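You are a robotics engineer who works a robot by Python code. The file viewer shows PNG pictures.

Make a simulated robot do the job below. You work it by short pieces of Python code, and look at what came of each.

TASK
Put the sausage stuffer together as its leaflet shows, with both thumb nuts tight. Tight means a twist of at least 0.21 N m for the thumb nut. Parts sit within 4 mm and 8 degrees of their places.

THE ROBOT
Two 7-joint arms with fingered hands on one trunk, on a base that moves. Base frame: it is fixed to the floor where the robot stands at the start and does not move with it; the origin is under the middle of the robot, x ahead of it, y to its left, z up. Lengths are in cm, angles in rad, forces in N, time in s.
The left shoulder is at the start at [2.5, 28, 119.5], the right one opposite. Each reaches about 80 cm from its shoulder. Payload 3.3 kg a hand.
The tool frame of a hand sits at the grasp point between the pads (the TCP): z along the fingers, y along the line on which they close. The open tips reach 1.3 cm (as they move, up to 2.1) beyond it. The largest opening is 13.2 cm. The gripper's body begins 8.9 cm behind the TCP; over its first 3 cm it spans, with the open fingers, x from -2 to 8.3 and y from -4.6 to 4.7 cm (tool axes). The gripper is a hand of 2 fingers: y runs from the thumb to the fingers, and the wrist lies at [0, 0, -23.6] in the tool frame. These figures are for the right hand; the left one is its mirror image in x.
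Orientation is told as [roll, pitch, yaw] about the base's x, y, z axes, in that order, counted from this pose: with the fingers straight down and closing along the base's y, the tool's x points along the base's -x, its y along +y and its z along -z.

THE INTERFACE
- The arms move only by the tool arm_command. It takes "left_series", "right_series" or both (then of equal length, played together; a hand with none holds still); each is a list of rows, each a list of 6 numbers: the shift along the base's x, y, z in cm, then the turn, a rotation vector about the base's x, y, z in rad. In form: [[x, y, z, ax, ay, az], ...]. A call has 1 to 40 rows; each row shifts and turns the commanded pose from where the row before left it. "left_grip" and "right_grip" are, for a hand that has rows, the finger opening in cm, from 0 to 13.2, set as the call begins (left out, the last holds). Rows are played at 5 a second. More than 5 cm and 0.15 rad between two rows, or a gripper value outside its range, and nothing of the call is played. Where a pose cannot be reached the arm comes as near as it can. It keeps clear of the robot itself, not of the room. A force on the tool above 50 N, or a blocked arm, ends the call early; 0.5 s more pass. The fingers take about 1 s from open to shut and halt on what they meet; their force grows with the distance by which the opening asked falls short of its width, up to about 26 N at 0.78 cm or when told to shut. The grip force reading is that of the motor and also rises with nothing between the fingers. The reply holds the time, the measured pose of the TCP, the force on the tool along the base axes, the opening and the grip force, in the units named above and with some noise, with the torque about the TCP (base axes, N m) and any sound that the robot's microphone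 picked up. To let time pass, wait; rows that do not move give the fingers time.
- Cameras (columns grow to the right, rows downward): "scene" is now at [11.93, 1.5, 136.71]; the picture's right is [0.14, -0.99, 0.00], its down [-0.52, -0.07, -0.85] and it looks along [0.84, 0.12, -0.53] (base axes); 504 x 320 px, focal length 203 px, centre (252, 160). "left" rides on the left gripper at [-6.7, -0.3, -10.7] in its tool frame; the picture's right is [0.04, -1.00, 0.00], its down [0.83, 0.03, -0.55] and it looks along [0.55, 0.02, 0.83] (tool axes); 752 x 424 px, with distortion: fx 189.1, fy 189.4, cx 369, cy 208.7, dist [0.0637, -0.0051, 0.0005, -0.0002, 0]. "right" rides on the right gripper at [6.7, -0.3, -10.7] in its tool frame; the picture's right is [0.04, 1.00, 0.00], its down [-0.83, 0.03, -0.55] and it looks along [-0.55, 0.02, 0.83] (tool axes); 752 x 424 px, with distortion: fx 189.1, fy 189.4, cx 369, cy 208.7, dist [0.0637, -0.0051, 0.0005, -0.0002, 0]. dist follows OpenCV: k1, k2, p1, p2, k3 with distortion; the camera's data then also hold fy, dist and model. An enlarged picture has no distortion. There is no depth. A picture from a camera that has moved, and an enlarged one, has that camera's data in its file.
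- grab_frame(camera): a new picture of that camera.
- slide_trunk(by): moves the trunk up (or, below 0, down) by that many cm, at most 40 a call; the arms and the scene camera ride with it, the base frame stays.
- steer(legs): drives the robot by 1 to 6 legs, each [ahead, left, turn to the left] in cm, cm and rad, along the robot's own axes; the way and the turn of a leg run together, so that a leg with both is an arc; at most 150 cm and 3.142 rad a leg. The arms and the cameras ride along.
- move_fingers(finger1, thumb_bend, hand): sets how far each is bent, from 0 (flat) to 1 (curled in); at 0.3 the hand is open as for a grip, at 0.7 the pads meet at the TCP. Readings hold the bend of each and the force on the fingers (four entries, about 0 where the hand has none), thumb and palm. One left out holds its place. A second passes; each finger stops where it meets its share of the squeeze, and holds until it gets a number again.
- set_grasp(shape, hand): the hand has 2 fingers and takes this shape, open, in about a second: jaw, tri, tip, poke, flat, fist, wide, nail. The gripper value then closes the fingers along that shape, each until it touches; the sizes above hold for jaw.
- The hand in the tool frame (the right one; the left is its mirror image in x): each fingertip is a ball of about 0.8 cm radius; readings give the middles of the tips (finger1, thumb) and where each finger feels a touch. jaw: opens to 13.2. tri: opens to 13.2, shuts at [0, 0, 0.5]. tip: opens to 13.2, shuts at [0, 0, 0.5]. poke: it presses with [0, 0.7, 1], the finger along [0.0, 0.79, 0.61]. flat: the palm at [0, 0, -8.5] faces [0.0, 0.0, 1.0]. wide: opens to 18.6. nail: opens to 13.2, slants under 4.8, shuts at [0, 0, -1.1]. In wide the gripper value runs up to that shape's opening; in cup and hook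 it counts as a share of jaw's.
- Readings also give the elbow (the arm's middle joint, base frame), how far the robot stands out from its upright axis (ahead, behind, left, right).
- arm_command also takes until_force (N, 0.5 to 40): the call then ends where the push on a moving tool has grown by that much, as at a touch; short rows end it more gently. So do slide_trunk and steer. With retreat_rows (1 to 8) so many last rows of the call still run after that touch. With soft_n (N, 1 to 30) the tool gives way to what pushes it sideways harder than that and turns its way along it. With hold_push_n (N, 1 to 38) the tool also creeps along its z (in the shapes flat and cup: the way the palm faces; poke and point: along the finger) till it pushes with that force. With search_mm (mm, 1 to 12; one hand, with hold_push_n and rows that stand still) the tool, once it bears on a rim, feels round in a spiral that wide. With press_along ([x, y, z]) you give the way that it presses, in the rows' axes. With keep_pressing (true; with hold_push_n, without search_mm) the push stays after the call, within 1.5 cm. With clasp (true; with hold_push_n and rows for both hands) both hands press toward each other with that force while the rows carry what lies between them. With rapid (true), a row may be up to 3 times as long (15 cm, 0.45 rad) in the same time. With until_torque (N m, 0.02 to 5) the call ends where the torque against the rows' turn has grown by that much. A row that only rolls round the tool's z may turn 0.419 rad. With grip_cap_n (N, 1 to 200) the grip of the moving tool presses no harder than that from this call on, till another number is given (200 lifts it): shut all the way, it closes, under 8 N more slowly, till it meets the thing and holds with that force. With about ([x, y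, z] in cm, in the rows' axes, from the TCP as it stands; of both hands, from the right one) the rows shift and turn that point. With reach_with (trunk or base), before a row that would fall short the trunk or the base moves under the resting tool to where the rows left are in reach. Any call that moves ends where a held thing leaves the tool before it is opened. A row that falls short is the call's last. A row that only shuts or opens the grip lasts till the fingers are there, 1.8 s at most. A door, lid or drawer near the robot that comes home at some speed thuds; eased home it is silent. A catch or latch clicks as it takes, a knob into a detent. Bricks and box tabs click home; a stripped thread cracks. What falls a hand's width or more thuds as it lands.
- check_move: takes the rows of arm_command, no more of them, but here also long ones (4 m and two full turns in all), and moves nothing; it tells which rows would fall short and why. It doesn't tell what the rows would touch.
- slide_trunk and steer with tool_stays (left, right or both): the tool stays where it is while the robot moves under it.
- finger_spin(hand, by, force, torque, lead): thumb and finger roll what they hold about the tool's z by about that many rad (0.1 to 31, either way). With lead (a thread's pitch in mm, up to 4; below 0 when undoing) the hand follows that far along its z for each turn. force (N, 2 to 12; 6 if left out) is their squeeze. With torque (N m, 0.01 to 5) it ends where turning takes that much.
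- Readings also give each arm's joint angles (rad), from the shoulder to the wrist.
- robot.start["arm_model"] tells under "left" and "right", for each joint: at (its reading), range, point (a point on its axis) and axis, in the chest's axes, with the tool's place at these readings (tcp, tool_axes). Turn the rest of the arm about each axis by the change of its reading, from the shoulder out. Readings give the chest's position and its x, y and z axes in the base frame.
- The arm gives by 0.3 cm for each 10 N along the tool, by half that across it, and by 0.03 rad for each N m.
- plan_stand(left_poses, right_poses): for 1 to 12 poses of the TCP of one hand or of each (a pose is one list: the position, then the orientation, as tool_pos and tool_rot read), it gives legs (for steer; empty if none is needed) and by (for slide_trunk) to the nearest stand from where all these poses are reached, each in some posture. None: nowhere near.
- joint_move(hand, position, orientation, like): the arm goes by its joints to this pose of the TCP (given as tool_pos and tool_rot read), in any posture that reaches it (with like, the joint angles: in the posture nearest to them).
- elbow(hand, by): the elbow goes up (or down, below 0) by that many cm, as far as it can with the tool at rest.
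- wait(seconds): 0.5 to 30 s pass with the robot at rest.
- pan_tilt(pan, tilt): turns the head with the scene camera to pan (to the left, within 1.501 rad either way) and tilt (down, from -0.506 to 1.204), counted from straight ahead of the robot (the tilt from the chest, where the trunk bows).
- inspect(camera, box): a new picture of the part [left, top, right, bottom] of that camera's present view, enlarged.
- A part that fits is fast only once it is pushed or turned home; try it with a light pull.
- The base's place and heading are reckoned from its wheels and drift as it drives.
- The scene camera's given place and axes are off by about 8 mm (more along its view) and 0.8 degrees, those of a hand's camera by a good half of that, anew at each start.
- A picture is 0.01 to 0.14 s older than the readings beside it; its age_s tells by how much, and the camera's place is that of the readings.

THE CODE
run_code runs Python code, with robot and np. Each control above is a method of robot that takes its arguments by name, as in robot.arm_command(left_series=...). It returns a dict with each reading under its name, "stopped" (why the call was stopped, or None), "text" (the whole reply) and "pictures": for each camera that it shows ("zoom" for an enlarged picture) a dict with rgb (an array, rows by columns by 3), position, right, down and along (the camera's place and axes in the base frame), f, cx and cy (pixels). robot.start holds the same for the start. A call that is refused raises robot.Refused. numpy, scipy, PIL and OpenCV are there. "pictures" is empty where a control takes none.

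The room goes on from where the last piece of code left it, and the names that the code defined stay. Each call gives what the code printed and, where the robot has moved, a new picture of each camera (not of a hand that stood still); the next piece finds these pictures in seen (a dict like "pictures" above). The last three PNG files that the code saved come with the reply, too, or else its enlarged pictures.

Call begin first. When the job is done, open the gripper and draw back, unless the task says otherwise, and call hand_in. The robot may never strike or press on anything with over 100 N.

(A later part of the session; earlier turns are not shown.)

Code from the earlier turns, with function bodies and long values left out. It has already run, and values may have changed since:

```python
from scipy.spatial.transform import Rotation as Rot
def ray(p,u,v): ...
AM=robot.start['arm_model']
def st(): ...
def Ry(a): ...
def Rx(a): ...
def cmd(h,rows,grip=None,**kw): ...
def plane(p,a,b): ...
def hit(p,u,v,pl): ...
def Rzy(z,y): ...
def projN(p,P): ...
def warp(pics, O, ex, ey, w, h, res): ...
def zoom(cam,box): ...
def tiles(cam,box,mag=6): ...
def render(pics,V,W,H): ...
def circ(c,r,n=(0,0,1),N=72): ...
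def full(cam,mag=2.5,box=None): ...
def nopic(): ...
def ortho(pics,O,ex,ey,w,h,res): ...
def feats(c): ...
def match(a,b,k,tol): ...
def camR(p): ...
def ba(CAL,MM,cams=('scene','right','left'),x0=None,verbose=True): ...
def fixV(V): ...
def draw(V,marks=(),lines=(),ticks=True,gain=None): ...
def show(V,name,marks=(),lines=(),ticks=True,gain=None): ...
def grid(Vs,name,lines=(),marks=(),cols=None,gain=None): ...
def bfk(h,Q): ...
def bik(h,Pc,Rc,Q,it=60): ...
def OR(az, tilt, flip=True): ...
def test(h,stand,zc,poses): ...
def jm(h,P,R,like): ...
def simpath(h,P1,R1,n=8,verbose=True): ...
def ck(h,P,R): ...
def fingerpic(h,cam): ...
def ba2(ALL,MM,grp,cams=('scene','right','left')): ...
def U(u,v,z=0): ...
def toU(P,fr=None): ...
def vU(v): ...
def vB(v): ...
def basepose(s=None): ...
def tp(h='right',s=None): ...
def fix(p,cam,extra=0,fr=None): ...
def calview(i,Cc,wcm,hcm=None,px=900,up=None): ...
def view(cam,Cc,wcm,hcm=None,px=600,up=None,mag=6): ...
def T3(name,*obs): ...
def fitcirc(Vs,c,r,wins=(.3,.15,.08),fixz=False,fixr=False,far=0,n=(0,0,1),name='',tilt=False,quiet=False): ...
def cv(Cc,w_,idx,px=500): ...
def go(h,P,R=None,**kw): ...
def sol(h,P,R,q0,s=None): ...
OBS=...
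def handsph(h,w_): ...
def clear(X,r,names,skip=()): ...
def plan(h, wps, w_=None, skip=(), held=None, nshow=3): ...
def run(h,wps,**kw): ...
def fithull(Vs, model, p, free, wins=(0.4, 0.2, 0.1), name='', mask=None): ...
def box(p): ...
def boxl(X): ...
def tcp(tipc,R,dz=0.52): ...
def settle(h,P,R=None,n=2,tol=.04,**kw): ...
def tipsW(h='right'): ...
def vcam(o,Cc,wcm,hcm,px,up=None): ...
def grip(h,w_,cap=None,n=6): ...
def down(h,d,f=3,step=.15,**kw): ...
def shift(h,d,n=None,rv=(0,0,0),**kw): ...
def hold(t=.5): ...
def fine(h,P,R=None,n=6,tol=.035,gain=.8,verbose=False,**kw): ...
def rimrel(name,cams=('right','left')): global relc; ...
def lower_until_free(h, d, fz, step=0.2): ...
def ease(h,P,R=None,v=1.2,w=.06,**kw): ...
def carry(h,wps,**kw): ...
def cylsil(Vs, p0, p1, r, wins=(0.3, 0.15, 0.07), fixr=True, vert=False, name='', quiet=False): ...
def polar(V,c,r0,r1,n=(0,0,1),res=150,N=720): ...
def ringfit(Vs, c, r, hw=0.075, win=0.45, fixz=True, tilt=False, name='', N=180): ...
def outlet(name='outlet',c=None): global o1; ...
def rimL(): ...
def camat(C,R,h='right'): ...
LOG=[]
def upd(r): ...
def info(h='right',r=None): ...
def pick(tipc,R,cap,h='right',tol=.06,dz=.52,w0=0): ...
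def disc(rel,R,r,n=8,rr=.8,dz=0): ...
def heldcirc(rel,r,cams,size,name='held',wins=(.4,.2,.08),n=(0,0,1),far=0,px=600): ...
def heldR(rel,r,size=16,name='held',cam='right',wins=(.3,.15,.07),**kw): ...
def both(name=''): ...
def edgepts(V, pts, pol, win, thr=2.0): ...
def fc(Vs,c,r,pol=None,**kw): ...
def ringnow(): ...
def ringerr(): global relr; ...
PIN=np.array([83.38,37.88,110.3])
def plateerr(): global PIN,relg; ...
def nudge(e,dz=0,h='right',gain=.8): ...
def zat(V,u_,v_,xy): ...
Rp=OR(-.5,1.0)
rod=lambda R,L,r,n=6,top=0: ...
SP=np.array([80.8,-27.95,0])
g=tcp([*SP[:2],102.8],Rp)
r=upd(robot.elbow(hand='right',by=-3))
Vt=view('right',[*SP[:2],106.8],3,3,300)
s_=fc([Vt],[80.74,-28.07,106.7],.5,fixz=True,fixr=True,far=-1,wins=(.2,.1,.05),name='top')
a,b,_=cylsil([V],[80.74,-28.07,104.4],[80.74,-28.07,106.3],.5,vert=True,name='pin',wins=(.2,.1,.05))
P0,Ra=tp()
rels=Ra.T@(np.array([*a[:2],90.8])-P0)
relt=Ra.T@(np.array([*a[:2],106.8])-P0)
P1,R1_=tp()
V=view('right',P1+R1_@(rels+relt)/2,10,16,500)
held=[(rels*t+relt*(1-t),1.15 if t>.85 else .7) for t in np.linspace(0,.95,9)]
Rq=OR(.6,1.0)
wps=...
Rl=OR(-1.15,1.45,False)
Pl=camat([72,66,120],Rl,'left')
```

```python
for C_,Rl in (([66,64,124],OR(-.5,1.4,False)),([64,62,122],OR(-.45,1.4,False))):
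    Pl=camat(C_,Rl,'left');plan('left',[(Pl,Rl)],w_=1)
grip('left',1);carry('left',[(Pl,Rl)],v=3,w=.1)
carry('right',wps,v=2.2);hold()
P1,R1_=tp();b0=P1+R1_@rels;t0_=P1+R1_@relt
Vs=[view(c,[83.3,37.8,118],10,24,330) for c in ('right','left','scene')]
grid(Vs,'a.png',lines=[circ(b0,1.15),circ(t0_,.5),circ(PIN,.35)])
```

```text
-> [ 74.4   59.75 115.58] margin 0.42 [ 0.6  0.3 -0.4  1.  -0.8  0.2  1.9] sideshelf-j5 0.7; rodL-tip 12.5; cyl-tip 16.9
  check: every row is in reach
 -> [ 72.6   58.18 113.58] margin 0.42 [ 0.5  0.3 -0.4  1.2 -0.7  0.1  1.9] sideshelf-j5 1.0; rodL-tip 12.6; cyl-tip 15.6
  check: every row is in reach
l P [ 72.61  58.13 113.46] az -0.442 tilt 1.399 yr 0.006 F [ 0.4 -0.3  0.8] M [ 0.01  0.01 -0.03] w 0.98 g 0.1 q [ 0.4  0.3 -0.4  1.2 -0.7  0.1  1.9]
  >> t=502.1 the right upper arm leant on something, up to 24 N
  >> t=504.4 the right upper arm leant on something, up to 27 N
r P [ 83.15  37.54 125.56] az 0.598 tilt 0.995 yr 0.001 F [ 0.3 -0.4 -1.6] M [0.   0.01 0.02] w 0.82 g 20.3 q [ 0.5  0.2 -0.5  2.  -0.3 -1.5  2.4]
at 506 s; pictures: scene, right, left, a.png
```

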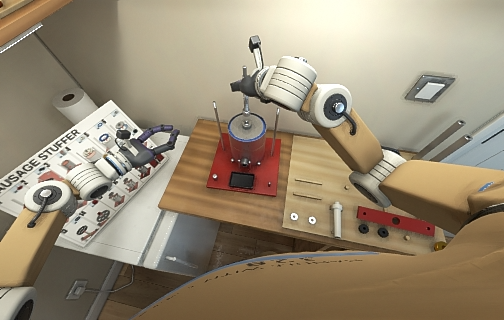

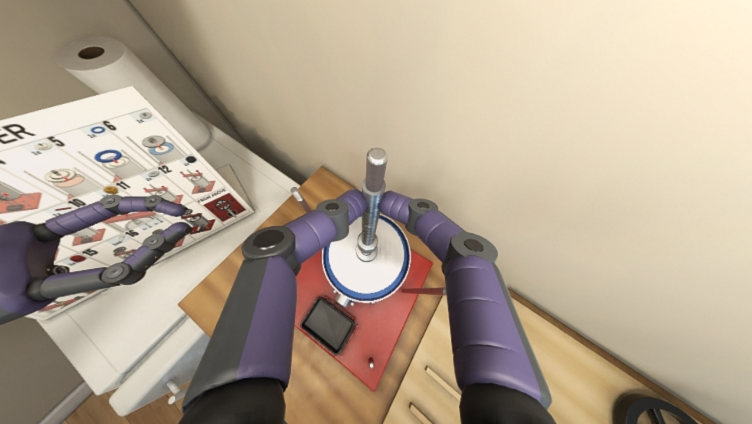

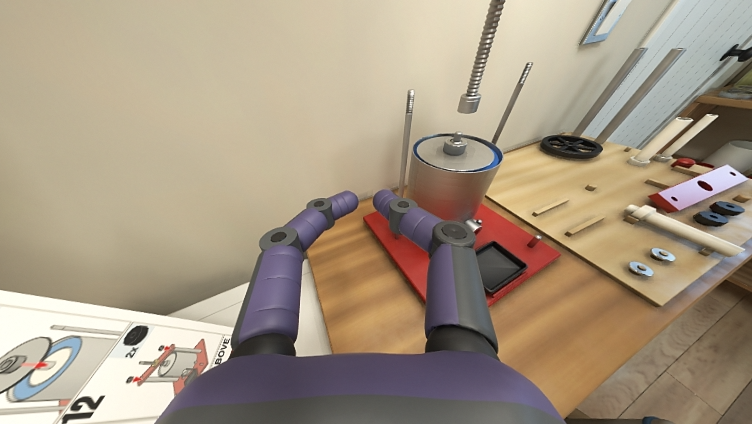

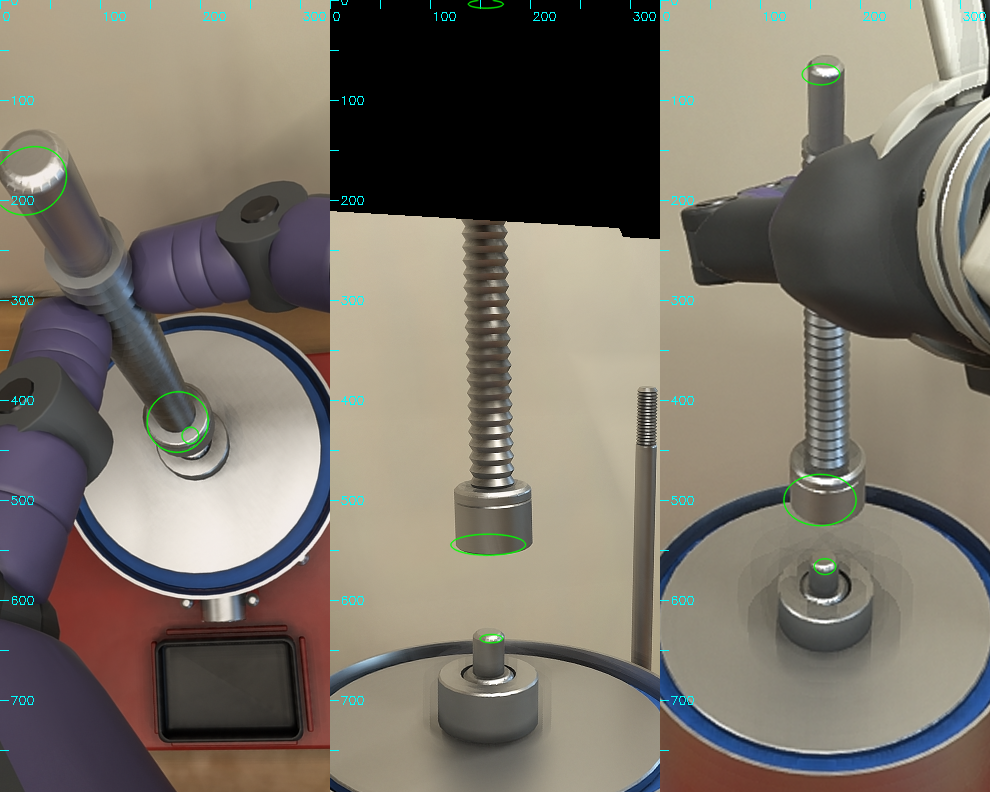

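```python
for l in LOG[-10:]:
    C=np.array(l['chest axes']).T;cp=np.array(l['chest position'])
    print(l['t'],np.array(l['right_joint angles']),'elbow in chest',(C.T@(np.array(l['right_elbow'])-cp)).round(1),toU(l['right_elbow']).round(0),toU(l['right_tool_pos']).round(0),'leant' in l['text'])
print([ (l['t'],l['right_joint angles'][:3]) for l in LOG if l['right_joint angles'][1]<-.08][:40])
```

```text
485.0 [-0.8   0.53  0.47  1.76  0.24 -0.6   2.57] elbow in chest [-13.9 -43.9 -18.8] [ 38. -20. 128.] [ 80. -28. 105.] False
489.3 [-0.8   0.53  0.47  1.76  0.24 -0.6   2.57] elbow in chest [-13.9 -43.9 -18.8] [ 38. -20. 128.] [ 80. -28. 105.] False
491.4 [-0.8   0.53  0.47  1.76  0.24 -0.6   2.57] elbow in chest [-13.9 -43.8 -18.8] [ 38. -20. 128.] [ 80. -28. 105.] False
492.5 [-0.81  0.46  0.66  1.93  0.08 -0.71  2.54] elbow in chest [-14.9 -42.4 -19.1] [ 36. -19. 128.] [ 80. -27. 109.] False
495.1 [-0.67  0.37  0.38  2.19  0.27 -0.85  2.16] elbow in chest [-12.9 -39.4 -22.7] [ 37. -15. 124.] [ 82. -12. 111.] False
498.1 [-0.3   0.46  0.15  2.3   0.08 -1.14  2.11] elbow in chest [ -3.1 -41.3 -25.3] [ 46. -12. 121.] [ 87.   5. 117.] False
502.1 [ 0.33 -0.23  0.47  2.24 -0.68 -1.48  1.8 ] elbow in chest [ 13.5 -22.6 -26. ] [ 52.  12. 121.] [ 89.  20. 126.] True
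504.4 [ 0.43  0.07 -0.07  1.99 -0.56 -1.38  2.17] elbow in chest [ 16.2 -29.9 -25.2] [ 58.   7. 121.] [ 88.  33. 125.] True
505.8 [ 0.54  0.24 -0.53  2.05 -0.34 -1.48  2.44] elbow in chest [ 17.9 -33.8 -23.2] [ 61.   5. 123.] [ 83.  38. 126.] False
506.3 [ 0.53  0.24 -0.52  2.05 -0.34 -1.48  2.43] elbow in chest [ 18.2 -33.4 -23.1] [ 61.   5. 123.] [ 83.  38. 126.] False
[(324.1, [0.271, -0.201, 0.665]), (324.6, [0.271, -0.201, 0.665]), (326.6, [0.286, -0.218, 0.763]), (327.4, [0.286, -0.218, 0.763]), (328.2, [0.286, -0.216, 0.766]), (329.0, [0.286, -0.22, 0.763]), (329.8, [0.286, -0.22, 0.761]), (332.8, [0.288, -0.216, 0.763]), (334.3, [0.278, -0.218, 0.714]), (335.6, [0.255, -0.171, 0.571]), (336.1, [0.255, -0.171, 0.571]), (421.2, [-0.157, -0.213, 0.859]), (431.5, [-0.267, -0.124, 0.709]), (432.0, [-0.267, -0.124, 0.707]), (502.1, [0.325, -0.229, 0.471])]
at 506 s; pictures: none, as the robot has not moved
```

```python
def nullstep(h,q,dq2):
    P,A,pts,axs=bfk(h,np.array([q],float));Q=np.array([q],float);P0,A0=P,A
    for k in range(12):
        P,A,pts,axs=bfk(h,Q);J=np.concatenate([np.cross(axs,P[:,None]-pts),25*axs],2)[0].T
        n=np.linalg.svd(J)[2][-1];n*=np.sign(n[1]);rem=q[1]+dq2-Q[0,1]
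        Qn=Q+n*np.clip(rem/max(n[1],.1),-.15,.15)
        for i in range(3):
            P,A,pts,axs=bfk(h,Qn);J=np.concatenate([np.cross(axs,P[:,None]-pts),25*axs],2)[0].T
            e=np.r_[(P0-P)[0],25*Rot.from_matrix(A0[0]@A[0].T).as_rotvec()];Qn=Qn+np.linalg.pinv(J)@e
        rg=np.array(AM[h]['range'])
        if ((Qn[0]<rg[:,0]+.08)|(Qn[0]>rg[:,1]-.08)).any(): break
        Q=Qn
        if abs(rem)<.01: break
    return Q[0]
def swivel(h,q2):
    q=np.array(st()[h+'_joint angles']);qn=nullstep(h,q,q2-q[1])
    if abs(qn-q).max()<.05: return
    s=st();upd(robot.joint_move(hand=h,position=s[h+'_tool_pos'],orientation=s[h+'_tool_rot'],like=[float(v) for v in qn]));print('  swivel',q.round(2),'->',np.array(st()[h+'_joint angles']).round(2))
def ease(h,P,R=None,v=1.2,w=.06,chunk=5,guard=True,**kw):
    P0,Ra=tp(h);R=Ra if R is None else R;P=np.array(P,float);rv0=Rot.from_matrix(R@Ra.T).as_rotvec()
    m=int(max(1,np.ceil(np.linalg.norm(P-P0)/chunk),np.ceil(np.linalg.norm(rv0)/.2)))
    for i in range(1,m+1):
        Pc,Rc=tp(h);d=vB(P0+(P-P0)*i/m-Pc);rv=vB(Rot.from_matrix(Rot.from_rotvec(rv0*i/m).as_matrix()@Ra@Rc.T).as_rotvec())
        n=int(min(38,max(2,np.ceil(1.5*np.linalg.norm(d)/v),np.ceil(1.5*np.linalg.norm(rv)/w))))
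        t=np.linspace(0,1,n+1);s_=np.diff(3*t*t-2*t**3)
        r=cmd(h,[np.r_[d*k,rv*k] for k in s_]+[[0]*6],**kw)
        if r['stopped'] or 'out of reach' in r['text'] or 'leant' in r['text']: return False
        if guard and h=='right' and r['right_joint angles'][1]<(-.1 if i==m else .0): swivel(h,.22)
    return True
def lateral(V,c,r,z0,z1,wins=(.35,.15,.06),fixr=False):
    # sideways place of an upright round body in this view; returns the side direction, the coordinate along it, r, residual
    c=np.array(c[:2],float);d=c-V['position'][:2];D=np.linalg.norm(d);d/=D;n=np.array([-d[1],d[0]]);s0=0;zs=np.linspace(z0,z1,12);k=r/D
    for w_ in wins:
        ed=[]
        for sg in (1,-1):
            xy=c+n*s0+r*(sg*n*np.sqrt(1-k*k)-d*k);P=np.c_[np.tile(xy,(12,1)),zs]
            e,nn,ok,s=edgepts(V,P,None,w_,thr=1.0);a=[]
            for u_,v_ in e[ok]:
                o,dd=ray(V,u_,v_);h2=dd[:2]/np.linalg.norm(dd[:2]);a.append(D*(h2@n))
            ed.append(np.array(a) if len(a) else np.array([s0+sg*r]))
        m=[np.median(a) for a in ed];s0=(m[0]+m[1])/2;rr=(m[0]-m[1])/2
    return n,c@n+s0,rr,max(np.std(ed[0]),np.std(ed[1]))
def offset(Vs,A,B,quiet=False):
    # A,B: (centre,r,z0,z1); returns B-A in the plane from the views
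    N=[];y=[];txt=''
    for V in Vs:
        n1,a,ra,sa=lateral(V,*A);n2,b,rb,sb=lateral(V,*B)
        pa=np.array(A[0][:2])+n1*(a-np.array(A[0][:2])@n1);pb=np.array(B[0][:2])+n2*(b-np.array(B[0][:2])@n2);n=(n1+n2)/2
        N.append(n);y.append((pb-pa)@n);txt+=' %s %.3f (r %.2f %.2f)'%(V.get('cam'),y[-1],ra,rb)
    e=np.linalg.lstsq(np.array(N),np.array(y),rcond=None)[0]
    if not quiet: print('need',e.round(3),txt)
    return e
Vs=[view(c,[83.3,37.8,120],10,24,500) for c in ('left','scene','right')]
a,b,_=cylsil(Vs[:2],b0+[0,0,.2],b0+[0,0,1.2],1.15,vert=True,name='cup');a2,b2,_=cylsil(Vs[1:],t0_-[0,0,2.2],t0_-[0,0,.4],.5,vert=True,name='top');a3,b3,_=cylsil(Vs[:2],[*PIN[:2],109.35],[*PIN[:2],110.1],.5,vert=True,name='pin',wins=(.2,.1,.05))
print('tilt',(a2-a)[:2]/13.5)
Vs=[view(c,[83.3,37.8,111.8],7,7,500) for c in ('left','scene')]
e=offset(Vs,(a,1.15,a[2],b[2]),(a3,.5,109.35,110.1));grid(Vs,'a.png',lines=[circ(a,1.15),circ(b3,.5)])
```

```text
cup        [ 83.34  37.77 113.59] [ 83.34  37.77 114.59] r 1.150 med 0.006 n 30
top        [ 83.64  37.85 127.19] [ 83.64  37.85 128.99] r 0.500 med 0.010 n 49
pin        [ 83.5   37.88 109.35] [ 83.5   37.88 110.1 ] r 0.500 med 0.006 n 44
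tilt [0.02 0.01]
need [0.06 0.17]  left 0.158 (r 1.19 0.50) scene 0.152 (r 1.17 0.52)
at 506 s; pictures: a.png
```

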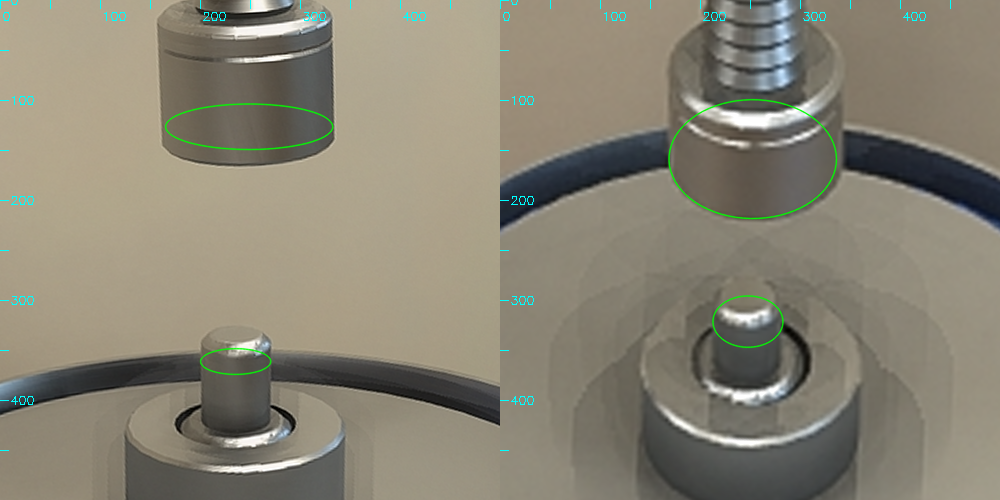

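```python
HUB=(np.array([83.5,37.88]),1.6,107.85,108.9)
eh=offset(Vs,HUB,(a3,.5,109.35,110.1))
P1,R1_=tp();relb=R1_.T@(np.array([*a[:2],113.35])-P1)
def spinerr():
    P1,R1_=tp();b=P1+R1_@relb
    Vs=[view(c,[83.4,37.85,110.5],7,7,500) for c in ('left','scene')]
    e=offset(Vs,(b,1.19,b[2]+.15,b[2]+1.2),HUB)+eh;print('   bottom z %.2f'%b[2],'e',e.round(3));return e,Vs
nudge(e,-1.4);e,Vs=spinerr();nudge(e,-.9);e,Vs=spinerr()
for i in range(4):
    if np.linalg.norm(e)<.05: break
    nudge(e,-.06,gain=.6);e,Vs=spinerr()
info();grid(Vs,'a.png')
```

```text
need [-0.09  0.08]  left -0.016 (r 1.59 0.50) scene 0.096 (r 1.59 0.52)
need [ 0.07 -0.08]  left 0.004 (r 1.19 1.59) scene -0.091 (r 1.18 1.60)
   bottom z 111.87 e [-0.02  0.  ]
need [ 0.06 -0.  ]  left 0.045 (r 1.19 1.59) scene -0.016 (r 1.19 1.60)
   bottom z 111.06 e [-0.03  0.08]
need [ 0.11 -0.07]  left 0.042 (r 1.19 1.59) scene -0.089 (r 1.19 1.59)
   bottom z 111.06 e [0.02 0.01]
r P [ 83.16  37.76 123.32] az 0.600 tilt 0.992 yr -0.001 F [-0.5  0.4 -2.2] M [ 0.    0.03 -0.02] w 0.85 g 20.0 q [ 0.6  0.3 -0.7  2.  -0.3 -1.4  2.5]
at 510 s; pictures: scene, right, a.png
```

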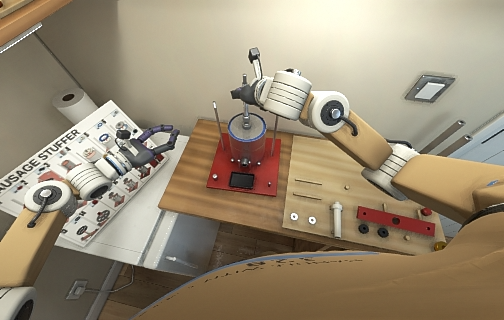

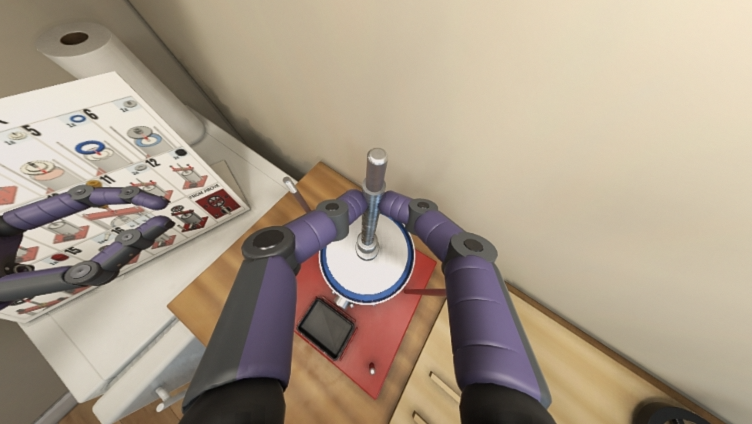

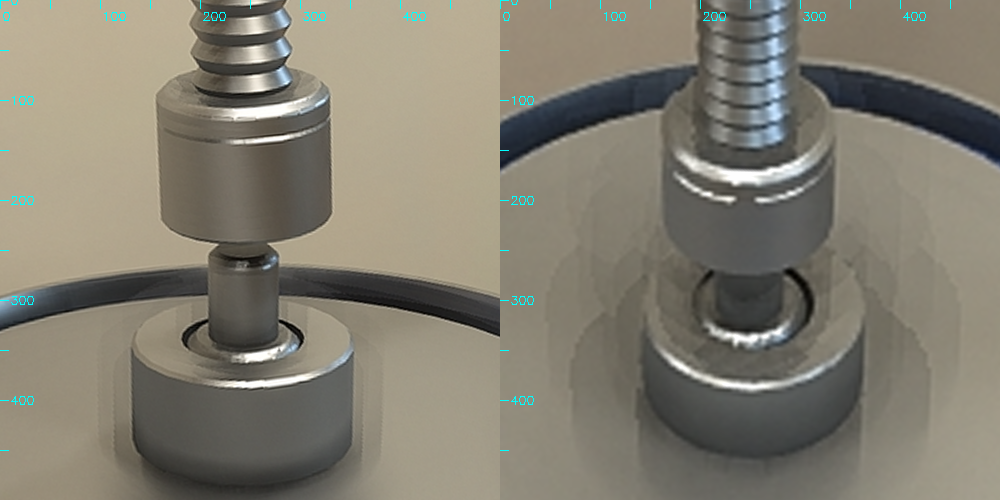

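```python
down('right',2.4,f=3,step=.1);hold();info();e,Vs=spinerr();grid(Vs,'a.png')
```

```text
>> t=514.5 stopped in row 20 (right hand): the force on the tool changed by as much as was asked; the commanded pose now lies on the row's line, as far along as the tool got
r P [ 83.06  37.81 121.5 ] az 0.600 tilt 0.992 yr -0.001 F [-0.  -0.1 -1. ] M [-0.01 -0.04 -0.01] w 0.85 g 19.9 q [ 0.6  0.4 -0.8  2.  -0.2 -1.4  2.6]
need [ 0.09 -0.09]  left 0.009 (r 1.19 1.59) scene -0.109 (r 1.18 1.60)
   bottom z 109.24 e [ 0.   -0.01]
at 515 s; pictures: scene, right, a.png
```

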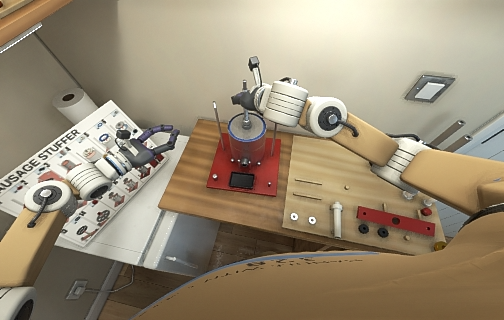

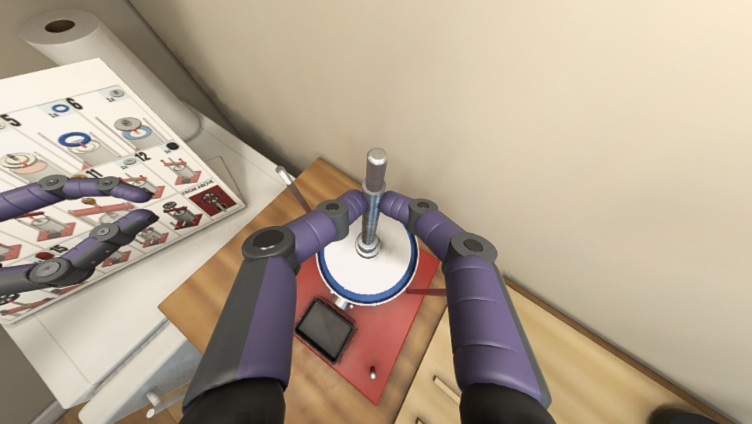

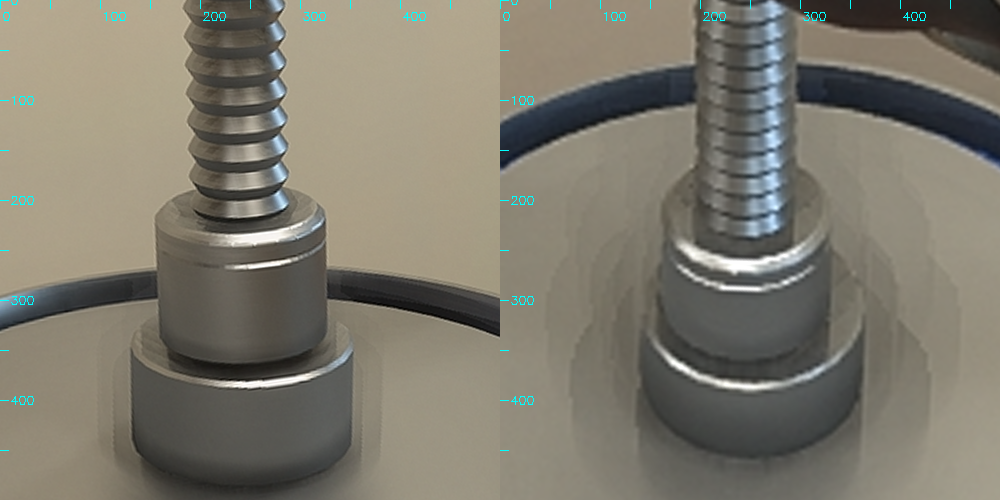

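```python
down('right',.6,f=7,step=.06);hold();info();e,Vs=spinerr()
shift('right',[0,0,.12],1);hold();info()
grip('right',4.5);hold();info()
P,R=tp();ease('right',P-R[:,2]*3,v=1.5);hold();info()
Vs=[view(c,[83.3,37.8,117],10,20,450) for c in ('left','scene','right')]
a,b,_=cylsil(Vs[:2],[83.4,37.85,109.5],[83.4,37.85,110.4],1.19,vert=True,name='cup');a2,b2,_=cylsil(Vs[1:],[83.5,37.85,122.9],[83.5,37.85,124.8],.5,vert=True,name='top')
grid(Vs,'a.png',lines=[circ(a,1.19),circ(b2,.5)])
```

```text
>> t=516.7 heard: snap
  >> t=516.7 stopped in row 6 (right hand): the force on the tool changed by as much as was asked; the commanded pose now lies on the row's line, as far along as the tool got
r P [ 83.04  37.81 121.54] az 0.600 tilt 0.995 yr -0.001 F [-2.5 -0.6  0.6] M [0.   0.02 0.01] w 0.86 g 20.1 q [ 0.6  0.4 -0.8  2.  -0.2 -1.4  2.6]
need [ 0.08 -0.08]  left 0.009 (r 1.19 1.59) scene -0.092 (r 1.21 1.60)
   bottom z 109.28 e [-0.01  0.  ]
r P [ 83.05  37.86 121.43] az 0.599 tilt 0.993 yr -0.001 F [-0.3 -0.2 -1.6] M [-0.02  0.01 -0.01] w 0.86 g 20.0 q [ 0.6  0.4 -0.8  2.  -0.2 -1.4  2.6]
r P [ 83.1   37.75 121.67] az 0.602 tilt 0.995 yr -0.002 F [-0.9 -0.8 -0.2] M [ 0.01 -0.01  0.  ] w 4.60 g 0.0 q [ 0.6  0.4 -0.8  2.  -0.2 -1.4  2.6]
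r P [ 81.08  36.39 123.03] az 0.600 tilt 0.997 yr -0.001 F [-0.5  0.1  0.7] M [-0.01  0.02  0.01] w 4.60 g 0.1 q [ 0.5  0.4 -0.7  2.1 -0.2 -1.5  2.5]
cup        [ 83.53  37.85 109.5 ] [ 83.53  37.85 110.4 ] r 1.190 med 0.006 n 35
top        [ 83.84  37.92 122.9 ] [ 83.84  37.92 124.8 ] r 0.500 med 0.004 n 50
at 523 s; pictures: scene, right, a.png
```

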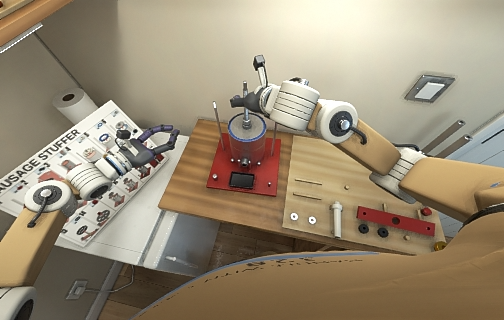

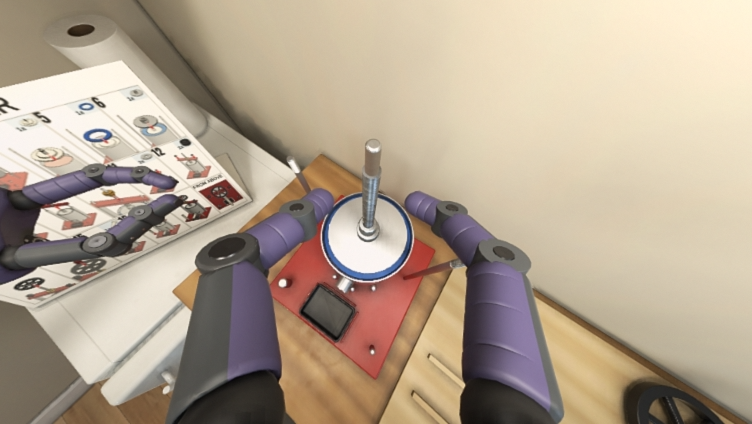

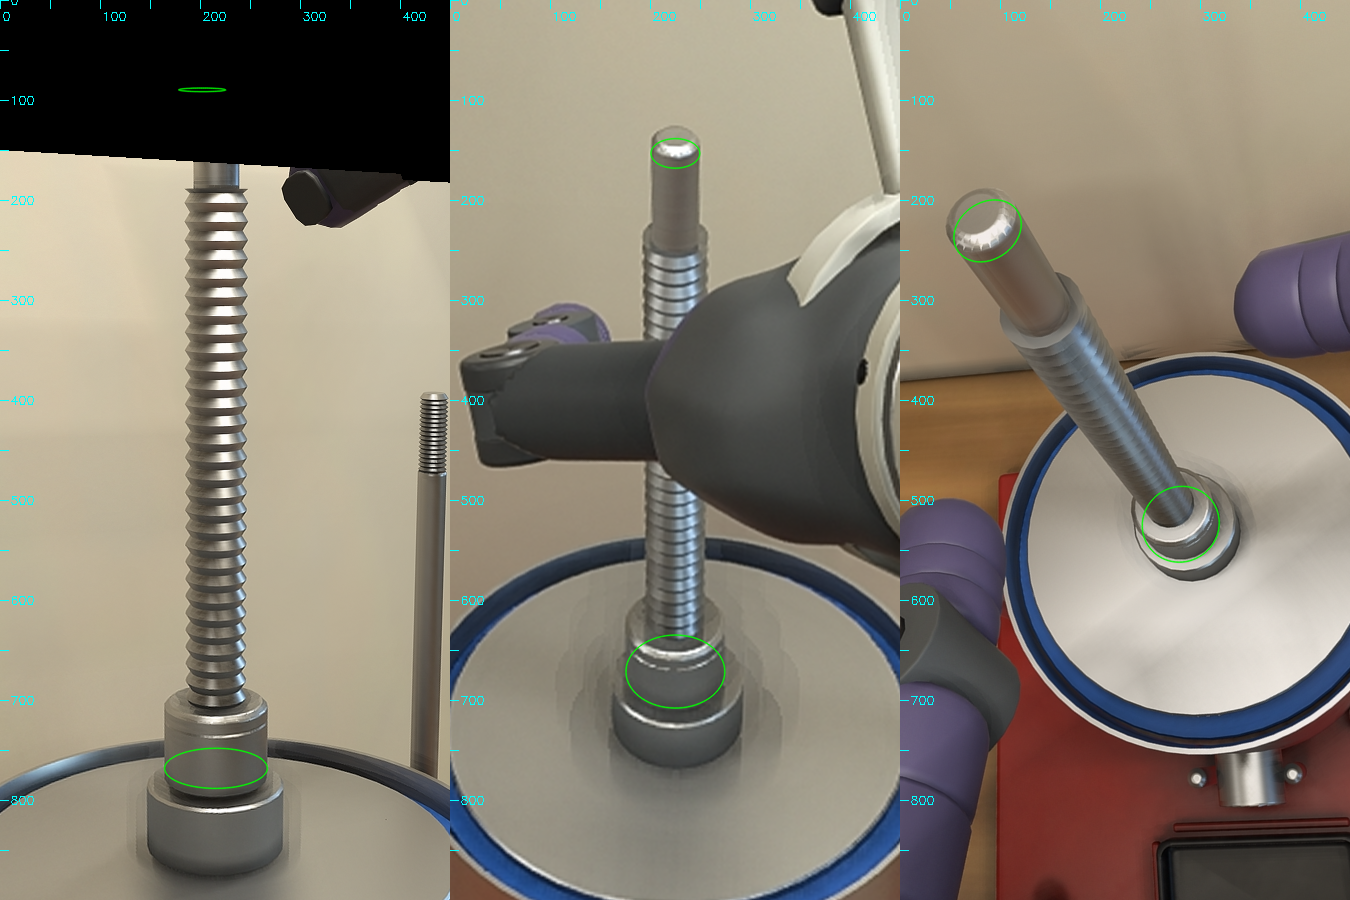

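```python
OBS['spindleA']=(83.4,37.87,.75,125.3);OBS['stud']=(83.4,37.87,1.6,111)
Rp=OR(-.55,1.15);TN=np.array([87.04,-28.08,0]);g=tcp([*TN[:2],109.8],Rp)
wpsA=[([79,34,126],OR(.6,1.0)),([86,20,126],OR(.4,1.05)),([89,3,118],OR(0,1.1)),([84,-19,115],Rp),(g-Rp[:,2]*3.5,Rp)]
Rq=OR(.4,1.15)
wpsB=[(g,Rp),(g+[0,0,4],Rp),([87,-12,116],OR(-.3,1.15)),([90,5,122],OR(0,1.15)),([90,19,139],OR(.3,1.15)),([89,43,139],Rq),([82.4,47.5,139],Rq),([82.4,47.5,111],Rq)]
plan('right',wpsA+wpsB,w_=4.5,skip=('tubeN','rodL'))
```

```text
-> [ 79.  34. 126.] margin 0.25 [ 0.7  0.5 -1.   2.3  0.4 -1.6  2.2] spindleA-tip 2.9; rodR-j2 7.2; stud-tip 12.3
 -> [ 86.  20. 126.] margin 0.15 [ 0.2  0.5 -0.5  2.4  0.8 -1.4  1.5] spindleA-tip 4.1; rodR-tip 7.6; wall-tip 8.6
 -> [ 89.   3. 118.] margin 0.14 [-0.2  0.4  0.1  2.2  0.5 -1.   1.7] wall-tip 6.8; rodR-tip 9.1; spindleA-j2 14.0
 -> [ 84. -19. 115.] margin 0.27 [-0.4  0.2  0.5  2.1  0.6 -0.8  1.7] wall-tip 7.0; tubeF-tip 10.4; nozB-tip 13.0
 -> [ 83.91 -26.16 111.44] margin 0.42 [-0.3  0.1  0.9  1.9  0.1 -0.6  1.9] tubeF-tip 6.5; wall-tip 10.2; nozS-j2 10.5
 -> [ 86.64 -27.83 110.01] margin 0.48 [-0.2  0.1  1.   1.7 -0.  -0.6  1.8] tubeF-tip 3.3; wall-tip 7.6; nozB-body 9.9
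 -> [ 86.64 -27.83 114.01] margin 0.49 [-0.1  0.1  1.1  1.9 -0.1 -0.7  1.8] tubeF-tip 3.3; wall-tip 7.6; nozB-body 11.3
 -> [ 87. -12. 116.] margin 0.35 [-0.3  0.1  0.6  2.2  0.2 -0.8  1.8] tubeF-tip 4.4; wall-tip 7.6; nozS-j1 14.0
 -> [ 90.   5. 122.] margin 0.24 [-0.1  0.3 -0.   2.3  0.8 -1.1  1.3] wall-tip 5.7; tubeF-tip 14.2; nozB-j1 16.9
 -> [ 90.  19. 139.] margin -1.00 [ 2.6 -0.4  2.6  2.3  0.4 -0.7 -1.3] shelf-j5 1.9; wall-tip 4.9; rodR-j1 16.6
 -> [ 89.  43. 139.] margin -1.00 [ 1.8  0.2 -1.5  1.5 -1.4 -0.9 -1.8] shelf-elbow 0.7; wall-tip 4.9; spindleA-tip 13.4
 -> [ 82.4  47.5 139. ] margin 0.14 [ 2.1 -0.2 -2.   1.5 -1.3 -0.6 -1.3] shelf-elbow -0.1; wall-tip 6.7; spindleA-j2 13.7
 -> [ 82.4  47.5 111. ] margin 0.08 [ 1.3 -0.1 -2.   1.2 -0.6 -1.2 -2.1] stud-j1 1.9; cyl-tip 2.2; spindleA-j1 2.2
  check: right hand would fall short: row 25, 26, 27, 28, 29, 30, 31, 32, 33, 34, 35, 36, 37, 38 (row 25: the arm would meet the robot's body; short by 4.5 cm and 0.052 rad; another posture of the arm reaches the last pose; with reach_with the robot looks for a place from which the rows are in reach)
at 523 s; pictures: scene
```

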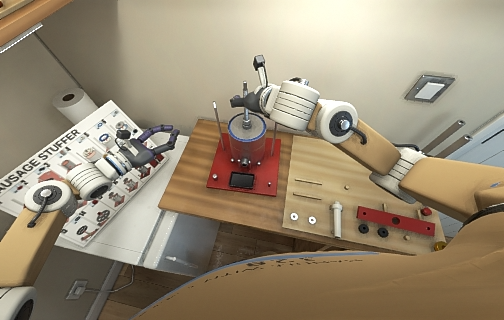

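```python
for T_ in (1.35,1.5):
    Rp=OR(-.55,T_);g=tcp([*TN[:2],110.0],Rp);Rq=OR(.4,T_)
    wpsA=[([79,34,126],OR(.6,1.0)),([87,22,126],OR(.4,1.1)),([90,3,118],OR(0,1.2)),([85,-19,114],Rp),(g-Rp[:,2]*3.5,Rp)]
    wpsB=[(g,Rp),(g+[0,0,4],Rp),([88,-12,115],OR(-.3,T_)),([91,8,120],OR(.1,T_)),([91,26,128],OR(.45,T_)),([91,33,139],OR(.5,T_)),([89,44,139],Rq),([82.4,47.5,139],Rq),([82.4,47.5,111],Rq)]
    plan('right',wpsA+wpsB,w_=4.5,skip=('tubeN','rodL'))
```

```text
-> [ 79.  34. 126.] margin 0.25 [ 0.7  0.5 -1.   2.3  0.4 -1.6  2.2] spindleA-tip 2.9; rodR-j2 7.2; stud-tip 12.3
 -> [ 87.  22. 126.] margin 0.20 [ 0.3  0.6 -0.6  2.3  0.8 -1.4  1.6] spindleA-tip 3.8; rodR-tip 7.5; wall-tip 7.6
 -> [ 90.   3. 118.] margin 0.21 [-0.3  0.4  0.   2.2  0.6 -0.8  1.7] wall-tip 5.7; rodR-tip 8.3; spindleA-j1 12.1
 -> [ 85. -19. 114.] margin 0.34 [-0.4  0.2  0.4  1.9  0.7 -0.4  1.8] wall-tip 5.9; tubeF-tip 9.4; nozB-j1 12.0
 -> [ 83.7  -26.03 110.88] margin 0.49 [-0.4  0.1  0.7  1.8  0.3 -0.3  1.9] tubeF-tip 6.7; nozB-body 8.8; nozS-j1 9.2
 -> [ 86.61 -27.81 110.11] margin 0.49 [-0.2  0.1  0.9  1.6  0.2 -0.2  1.8] tubeF-tip 3.3; nozB-body 7.3; wall-tip 7.6
 -> [ 86.61 -27.81 114.11] margin 0.48 [-0.2  0.1  0.9  1.8  0.1 -0.4  1.8] tubeF-tip 3.3; wall-tip 7.6; nozB-body 8.7
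 -> [ 88. -12. 115.] margin 0.45 [-0.4  0.1  0.4  2.   0.4 -0.4  1.8] tubeF-tip 4.3; wall-tip 6.8; nozB-body 11.5
 -> [ 91.   8. 120.] margin 0.39 [-0.2  0.3 -0.1  2.1  0.5 -0.6  1.7] wall-tip 4.4; tubeF-tip 13.8; rodR-j1 14.1
 -> [ 91.  26. 128.] margin 0.36 [ 0.2  0.3 -0.3  2.1  0.4 -0.9  1.7] wall-tip 3.4; spindleA-j1 7.9; rodR-j1 8.6
 -> [ 91.  33. 139.] margin 0.39 [ 0.6  0.2 -0.6  2.1  0.7 -1.3  1.5] wall-tip 3.3; spindleA-j1 7.8; shelf-cam 8.5
 -> [ 89.  44. 139.] margin 0.43 [ 1.2  0.2 -1.4  1.6  1.  -1.4  2. ] wall-tip 3.6; shelf-cam 8.5; spindleA-mid 13.4
 -> [ 82.4  47.5 139. ] margin 0.31 [ 1.5  0.1 -1.7  1.7  1.  -1.7  2.4] wall-tip 6.9; shelf-cam 8.5; spindleA-mid 13.5
 -> [ 82.4  47.5 111. ] margin 0.10 [ 0.5 -0.2 -1.1  0.9  1.  -0.4  2. ] stud-j1 1.6; cyl-tip 2.3; spindleA-j1 2.3
  check: every row is in reach
 -> [ 79.  34. 126.] margin 0.25 [ 0.7  0.5 -1.   2.3  0.4 -1.6  2.2] spindleA-tip 2.9; rodR-j2 7.2; stud-tip 12.3
 -> [ 87.  22. 126.] margin 0.20 [ 0.3  0.6 -0.6  2.3  0.8 -1.4  1.6] spindleA-tip 3.8; rodR-tip 7.5; wall-tip 7.6
 -> [ 90.   3. 118.] margin 0.21 [-0.3  0.4  0.   2.2  0.6 -0.8  1.7] wall-tip 5.7; rodR-tip 8.3; spindleA-j1 12.1
 -> [ 85. -19. 114.] margin 0.35 [-0.4  0.1  0.4  1.8  0.7 -0.2  1.8] wall-tip 5.9; tubeF-tip 9.4; nozB-j1 11.3
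 -> [ 83.62 -25.98 110.28] margin 0.49 [-0.4  0.1  0.7  1.6  0.4 -0.   1.9] nozB-body 6.4; tubeF-tip 6.8; nozS-j1 7.9
 -> [ 86.6  -27.81 110.04] margin 0.49 [-0.2  0.1  0.8  1.5  0.3  0.   1.9] tubeF-tip 3.3; nozB-body 5.1; nozS-palm 7.4
 -> [ 86.6  -27.81 114.04] margin 0.48 [-0.2  0.1  0.9  1.7  0.2 -0.1  1.8] tubeF-tip 3.3; nozB-body 6.5; wall-tip 7.6
 -> [ 88. -12. 115.] margin 0.45 [-0.4  0.1  0.4  1.9  0.5 -0.2  1.8] tubeF-tip 4.3; wall-tip 6.8; nozB-body 9.3
 -> [ 91.   8. 120.] margin 0.49 [-0.2  0.3 -0.1  2.   0.5 -0.4  1.7] wall-tip 4.4; tubeF-tip 13.8; rodR-j1 14.0
 -> [ 91.  26. 128.] margin 0.43 [ 0.1  0.3 -0.4  2.1  0.4 -0.7  1.7] wall-tip 3.4; spindleA-j1 7.7; rodR-j1 8.1
 -> [ 91.  33. 139.] margin 0.42 [ 0.5  0.2 -0.5  2.1  0.6 -1.   1.5] wall-tip 3.3; spindleA-j1 7.5; shelf-cam 10.1
 -> [ 89.  44. 139.] margin 0.31 [ 0.8 -0.1 -0.9  1.6  1.2 -0.8  1.3] wall-tip 3.6; shelf-cam 10.1; spindleA-body 12.0
 -> [ 82.4  47.5 139. ] margin 0.06 [ 0.7 -0.3 -0.9  1.6  1.3 -0.7  1. ] wall-tip 6.9; shelf-cam 10.1; spindleA-palm 12.7
 -> [ 82.4  47.5 111. ] margin 0.03 [ 0.4 -0.4 -0.8  0.6  0.9  0.1  1.9] stud-j1 1.5; cyl-j1 2.2; spindleA-j1 2.3
  check: right hand would fall short: row 34, 35, 38 (row 34: the arm would meet the robot's body; short by 1.3 cm and 0.0 rad; the last pose is in reach with the trunk moved by -10.0 cm; with reach_with the robot looks for a place from which the rows are in reach)
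at 523 s; pictures: scene
```

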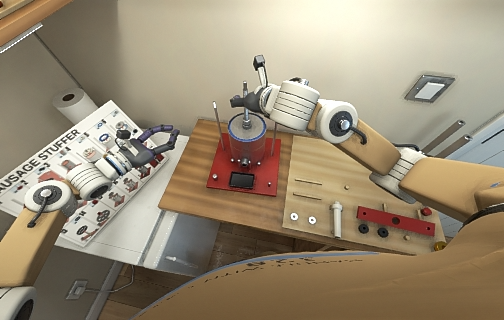

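```python
def elb(q,h='right'): return bfk(h,np.array([q],float))[2][0,3]
for az in (.4,.55,.7):
  for z in (111,125,139):
    R=OR(az,1.3);P=tcp([82.85,47.68,z],R);q,e,m,pts=sol('right',P,R,[.6,.1,-1,1.2,.6,-.8,2]);qn=nullstep('right',q,.15-q[1])
    S,r,nm=handsph('right',4.);c=sorted(clear(P+S@R.T,r,nm,('rodL',)))[0]
    print(az,z,q.round(2),'->',qn.round(2),elb(qn).round(0),c)
```

```text
0.4 111 [ 0.53 -0.18 -1.17  0.94  1.01 -0.54  2.01] -> [ 0.94 -0.04 -1.99  1.03  0.79 -1.19  2.88] [ 25. -24. -18.] (np.float64(1.830244325863691), 'stud', 'j1')
0.4 125 [ 0.68 -0.16 -1.15  1.4   1.31 -0.87  1.49] -> [ 0.79 -0.1  -1.33  1.38  1.37 -1.02  1.62] [ 23. -23. -20.] (np.float64(2.5157979987231585), 'spindleA', 'j1')
0.4 139 [ 1.42  0.09 -1.65  1.65  1.   -1.71  2.24] -> [ 1.34  0.15 -1.47  1.72  0.46 -1.68  2.6 ] [ 30. -30.  -6.] (np.float64(7.881095686832992), 'shelf', 'cam')
0.55 111 [ 0.47 -0.04 -1.09  1.16  0.82 -0.5   1.96] -> [ 0.86  0.09 -1.84  1.15  0.86 -0.95  2.64] [ 23. -28. -19.] (np.float64(1.0813389786423302), 'stud', 'j1')
0.55 125 [ 0.66  0.02 -1.16  1.59  1.07 -0.94  1.64] -> [ 0.93  0.15 -1.53  1.58  1.08 -1.16  2.03] [ 25. -30. -17.] (np.float64(1.6890370171697986), 'spindleA', 'j1')
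0.55 139 [ 1.24  0.16 -1.44  1.76  1.02 -1.53  1.97] -> [ 1.24  0.15 -1.45  1.76  1.07 -1.53  1.93] [ 29. -30.  -9.] (np.float64(7.875324471912341), 'shelf', 'cam')
0.7 111 [ 0.43  0.08 -0.99  1.3   0.58 -0.44  1.96] -> [ 0.54  0.15 -1.23  1.28  0.66 -0.54  2.16] [ 18. -30. -24.] (np.float64(0.6355980104814434), 'stud', 'j1')
0.7 125 [ 0.58  0.14 -0.99  1.72  0.66 -0.91  1.79] -> [ 0.59  0.15 -1.01  1.72  0.67 -0.92  1.81] [ 19. -30. -23.] (np.float64(1.146001090936003), 'spindleA', 'j1')
0.7 139 [ 0.88  0.09 -0.95  1.87  0.74 -1.33  1.68] -> [ 0.91  0.15 -0.96  1.88  0.56 -1.35  1.89] [ 26. -30. -16.] (np.float64(7.875324471912341), 'shelf', 'cam')
at 523 s; pictures: none, as the robot has not moved
```

```python
T_=1.3;Rp=OR(-.55,T_);g=tcp([*TN[:2],110.0],Rp)
wpsA=[([79,34,126],OR(.6,1.0)),([87,22,126],OR(.4,1.1)),([90,3,118],OR(0,1.2)),([85,-19,114],Rp),(g-Rp[:,2]*3.5,Rp)]
carry('right',wpsA,v=3,w=.1);hold()
def tubetop(c):
    Vt=view('right',[*c[:2],112.8],4,4,400);h_=fc([Vt],[*c[:2],112.8],.456,'dark',fixz=True,wins=(.3,.12,.05),name='hole')
    V=view('right',[*c[:2],107],8,16,400);print(lateral(V,h_[0],1.1,106,111.5),'vs',h_[0][:2]@lateral(V,h_[0],1.1,106,111.5)[0]);return h_,Vt
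h_,Vt=tubetop(TN);show(Vt,'a.png',lines=[circ(*h_)])
```

```text
r P [ 83.67 -25.89 111.08] az -0.548 tilt 1.297 yr -0.002 F [0.2 0.4 0. ] M [ 0.02 -0.01 -0.03] w 4.57 g 0.0 q [-0.7  0.5  0.2  1.8  0.8 -0.5  2.3]
hole         [ 87.04 -28.18 112.8 ] r 0.475 med 0.001 n 114 
(array([0.53, 0.85]), np.float64(22.590049400128805), np.float64(1.0899778880904631), np.float64(0.0031333105753849014)) vs 22.586316940694438
at 544 s; pictures: scene, right, a.png
```

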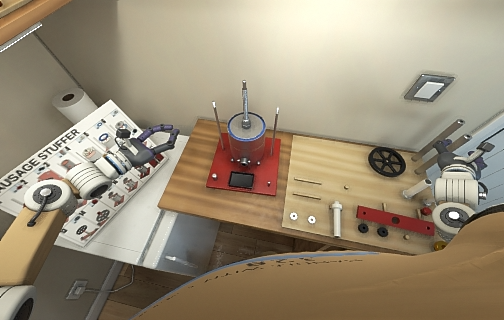

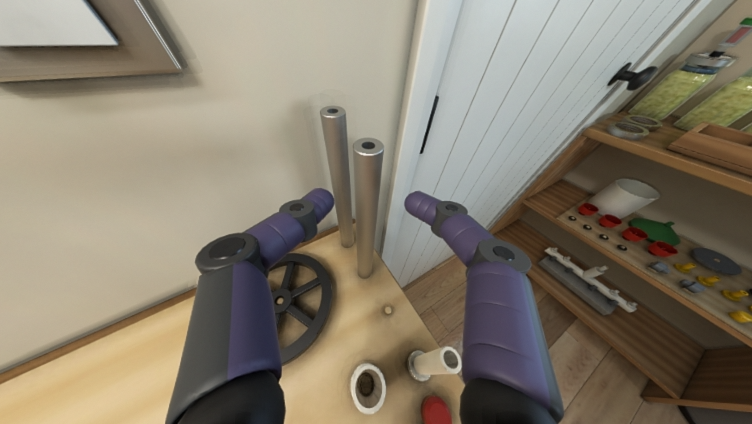

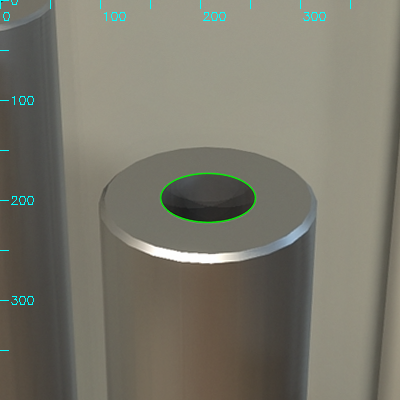

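```python
pick([*h_[0][:2],110.0],Rp,20)
P0,Ra=tp();relb=Ra.T@(np.array([*h_[0][:2],90.8])-P0);relt=Ra.T@(h_[0]-P0)
shift('right',[0,0,2.5],8,until_force=12);info();shift('right',[0,0,2.5],5,until_force=6);hold();info()
OBS.pop('tubeN')
held=[(relb*t+relt*(1-t),1.1) for t in np.linspace(.05,.95,12)]
Rq=OR(.58,T_)
wpsB=[([86.5,-18,115],OR(-.4,T_)),([89,-8,116],OR(-.2,T_)),([91,8,120],OR(.1,T_)),([91,24,130],OR(.45,T_)),([90.5,32,139.5],OR(.55,T_)),([88.5,44,139.5],Rq),([82.4,47.4,139.5],Rq)]
plan('right',wpsB,held=held)
Rl=OR(-.45,1.62,False);plan('left',[(camat([64,63,126],Rl,'left'),Rl)])
```

```text
pos err [ 0.02  0.03 -0.02]
r P [ 86.59 -27.95 110.15] az -0.550 tilt 1.300 yr 0.005 F [-0.7  0.3  0.2] M [ 0.02 -0.    0.02] w 1.79 g 20.2 q [-0.6  0.6  0.3  1.6  0.7 -0.5  2.4]
  forces [17.2, 0.1, 0.0, 0.1, 17.5, 0.0] touch [[0.07, 1.23, 0.46], [0.04, -0.79, 0.41]]
r P [ 86.59 -27.87 112.61] az -0.553 tilt 1.300 yr 0.005 F [ 0.1  1.2 -0.9] M [0.02 0.01 0.04] w 1.79 g 19.7 q [-0.6  0.6  0.3  1.7  0.7 -0.6  2.3]
r P [ 86.57 -28.09 115.06] az -0.553 tilt 1.302 yr 0.005 F [-0.7  0.8 -1.1] M [ 0.02 -0.02 -0.03] w 1.79 g 20.0 q [-0.7  0.6  0.4  1.8  0.7 -0.6  2.3]
 -> [ 86.5 -18.  115. ] margin 0.48 [-0.4  0.1  0.6  2.   0.3 -0.5  1.8] wheel-HELD 2.8; tubeF-HELD 4.0; table-HELD 4.8
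 -> [ 89.  -8. 116.] margin 0.44 [-0.4  0.2  0.4  2.1  0.4 -0.6  1.8] wheel-HELD 2.9; table-HELD 4.9; wall-HELD 6.4
 -> [ 91.   8. 120.] margin 0.37 [-0.2  0.3 -0.   2.1  0.5 -0.7  1.7] wall-HELD 4.4; wheel-HELD 4.9; table-HELD 6.1
 -> [ 91.  24. 130.] margin 0.30 [ 0.2  0.3 -0.1  2.2  0.1 -1.1  1.8] wall-tip 4.0; rodR-HELD 6.9; cyl-HELD 8.7
 -> [ 90.5  32.  139.5] margin 0.32 [ 0.6  0.1 -0.3  2.1  0.3 -1.4  1.5] wall-tip 4.1; rodR-HELD 5.8; spindleA-HELD 7.4
 -> [ 88.5  44.  139.5] margin 0.43 [ 0.9  0.1 -0.8  1.8  0.7 -1.3  1.6] spindleA-HELD 4.6; wall-tip 4.6; rodL-HELD 6.4
 -> [ 82.4  47.4 139.5] margin 0.51 [ 1.2  0.2 -1.3  1.8  0.9 -1.5  2. ] rodL-HELD 2.8; spindleA-HELD 6.5; shelf-cam 7.5
  check: every row is in reach
 -> [ 74.05  58.48 119.83] margin 0.65 [ 0.5  0.2 -0.3  1.2 -0.8  0.3  1.8] sideshelf-elbow 11.4; rodL-tip 11.9; cyl-tip 15.8
  check: every row is in reach
at 554 s; pictures: scene, right
```

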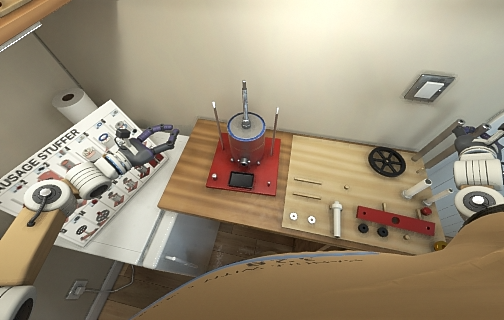

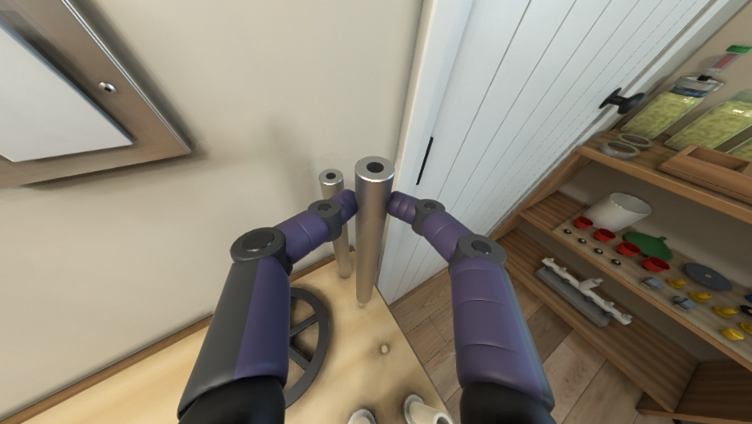

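```python
carry('left',[(camat([64,63,126],Rl,'left'),Rl)],v=3,w=.1)
carry('right',wpsB,v=2.5,w=.1);hold()
def tubeaxis():
    P1,R1_=tp();b=P1+R1_@relb;t=P1+R1_@relt
    Vs=[view(c,b+[0,0,4],9,18,400) for c in ('left','scene')]
    lo=b+(t-b)*.03;hi=b+(t-b)*.42
    return Vs,lo,hi
Vs,lo,hi=tubeaxis();RODL=np.array([82.87,47.68,117.35])
grid(Vs,'a.png',lines=[circ(lo,1.1),circ(hi,1.1),circ(RODL,.4)])
```

```text
l P [ 73.98  58.51 119.73] az -0.443 tilt 1.621 yr 0.001 F [-0.9 -0.1  0.4] M [ 0.03  0.06 -0.02] w 0.98 g 0.0 q [ 0.5  0.3 -0.4  1.2 -0.7  0.3  1.9]
r P [ 82.25  47.33 139.45] az 0.581 tilt 1.297 yr 0.003 F [-0.6  0.7 -1.5] M [-0.03  0.02  0.01] w 1.79 g 20.2 q [ 1.2  0.2 -1.2  1.9  0.1 -1.5  2.6]
at 581 s; pictures: scene, right, left, a.png
```

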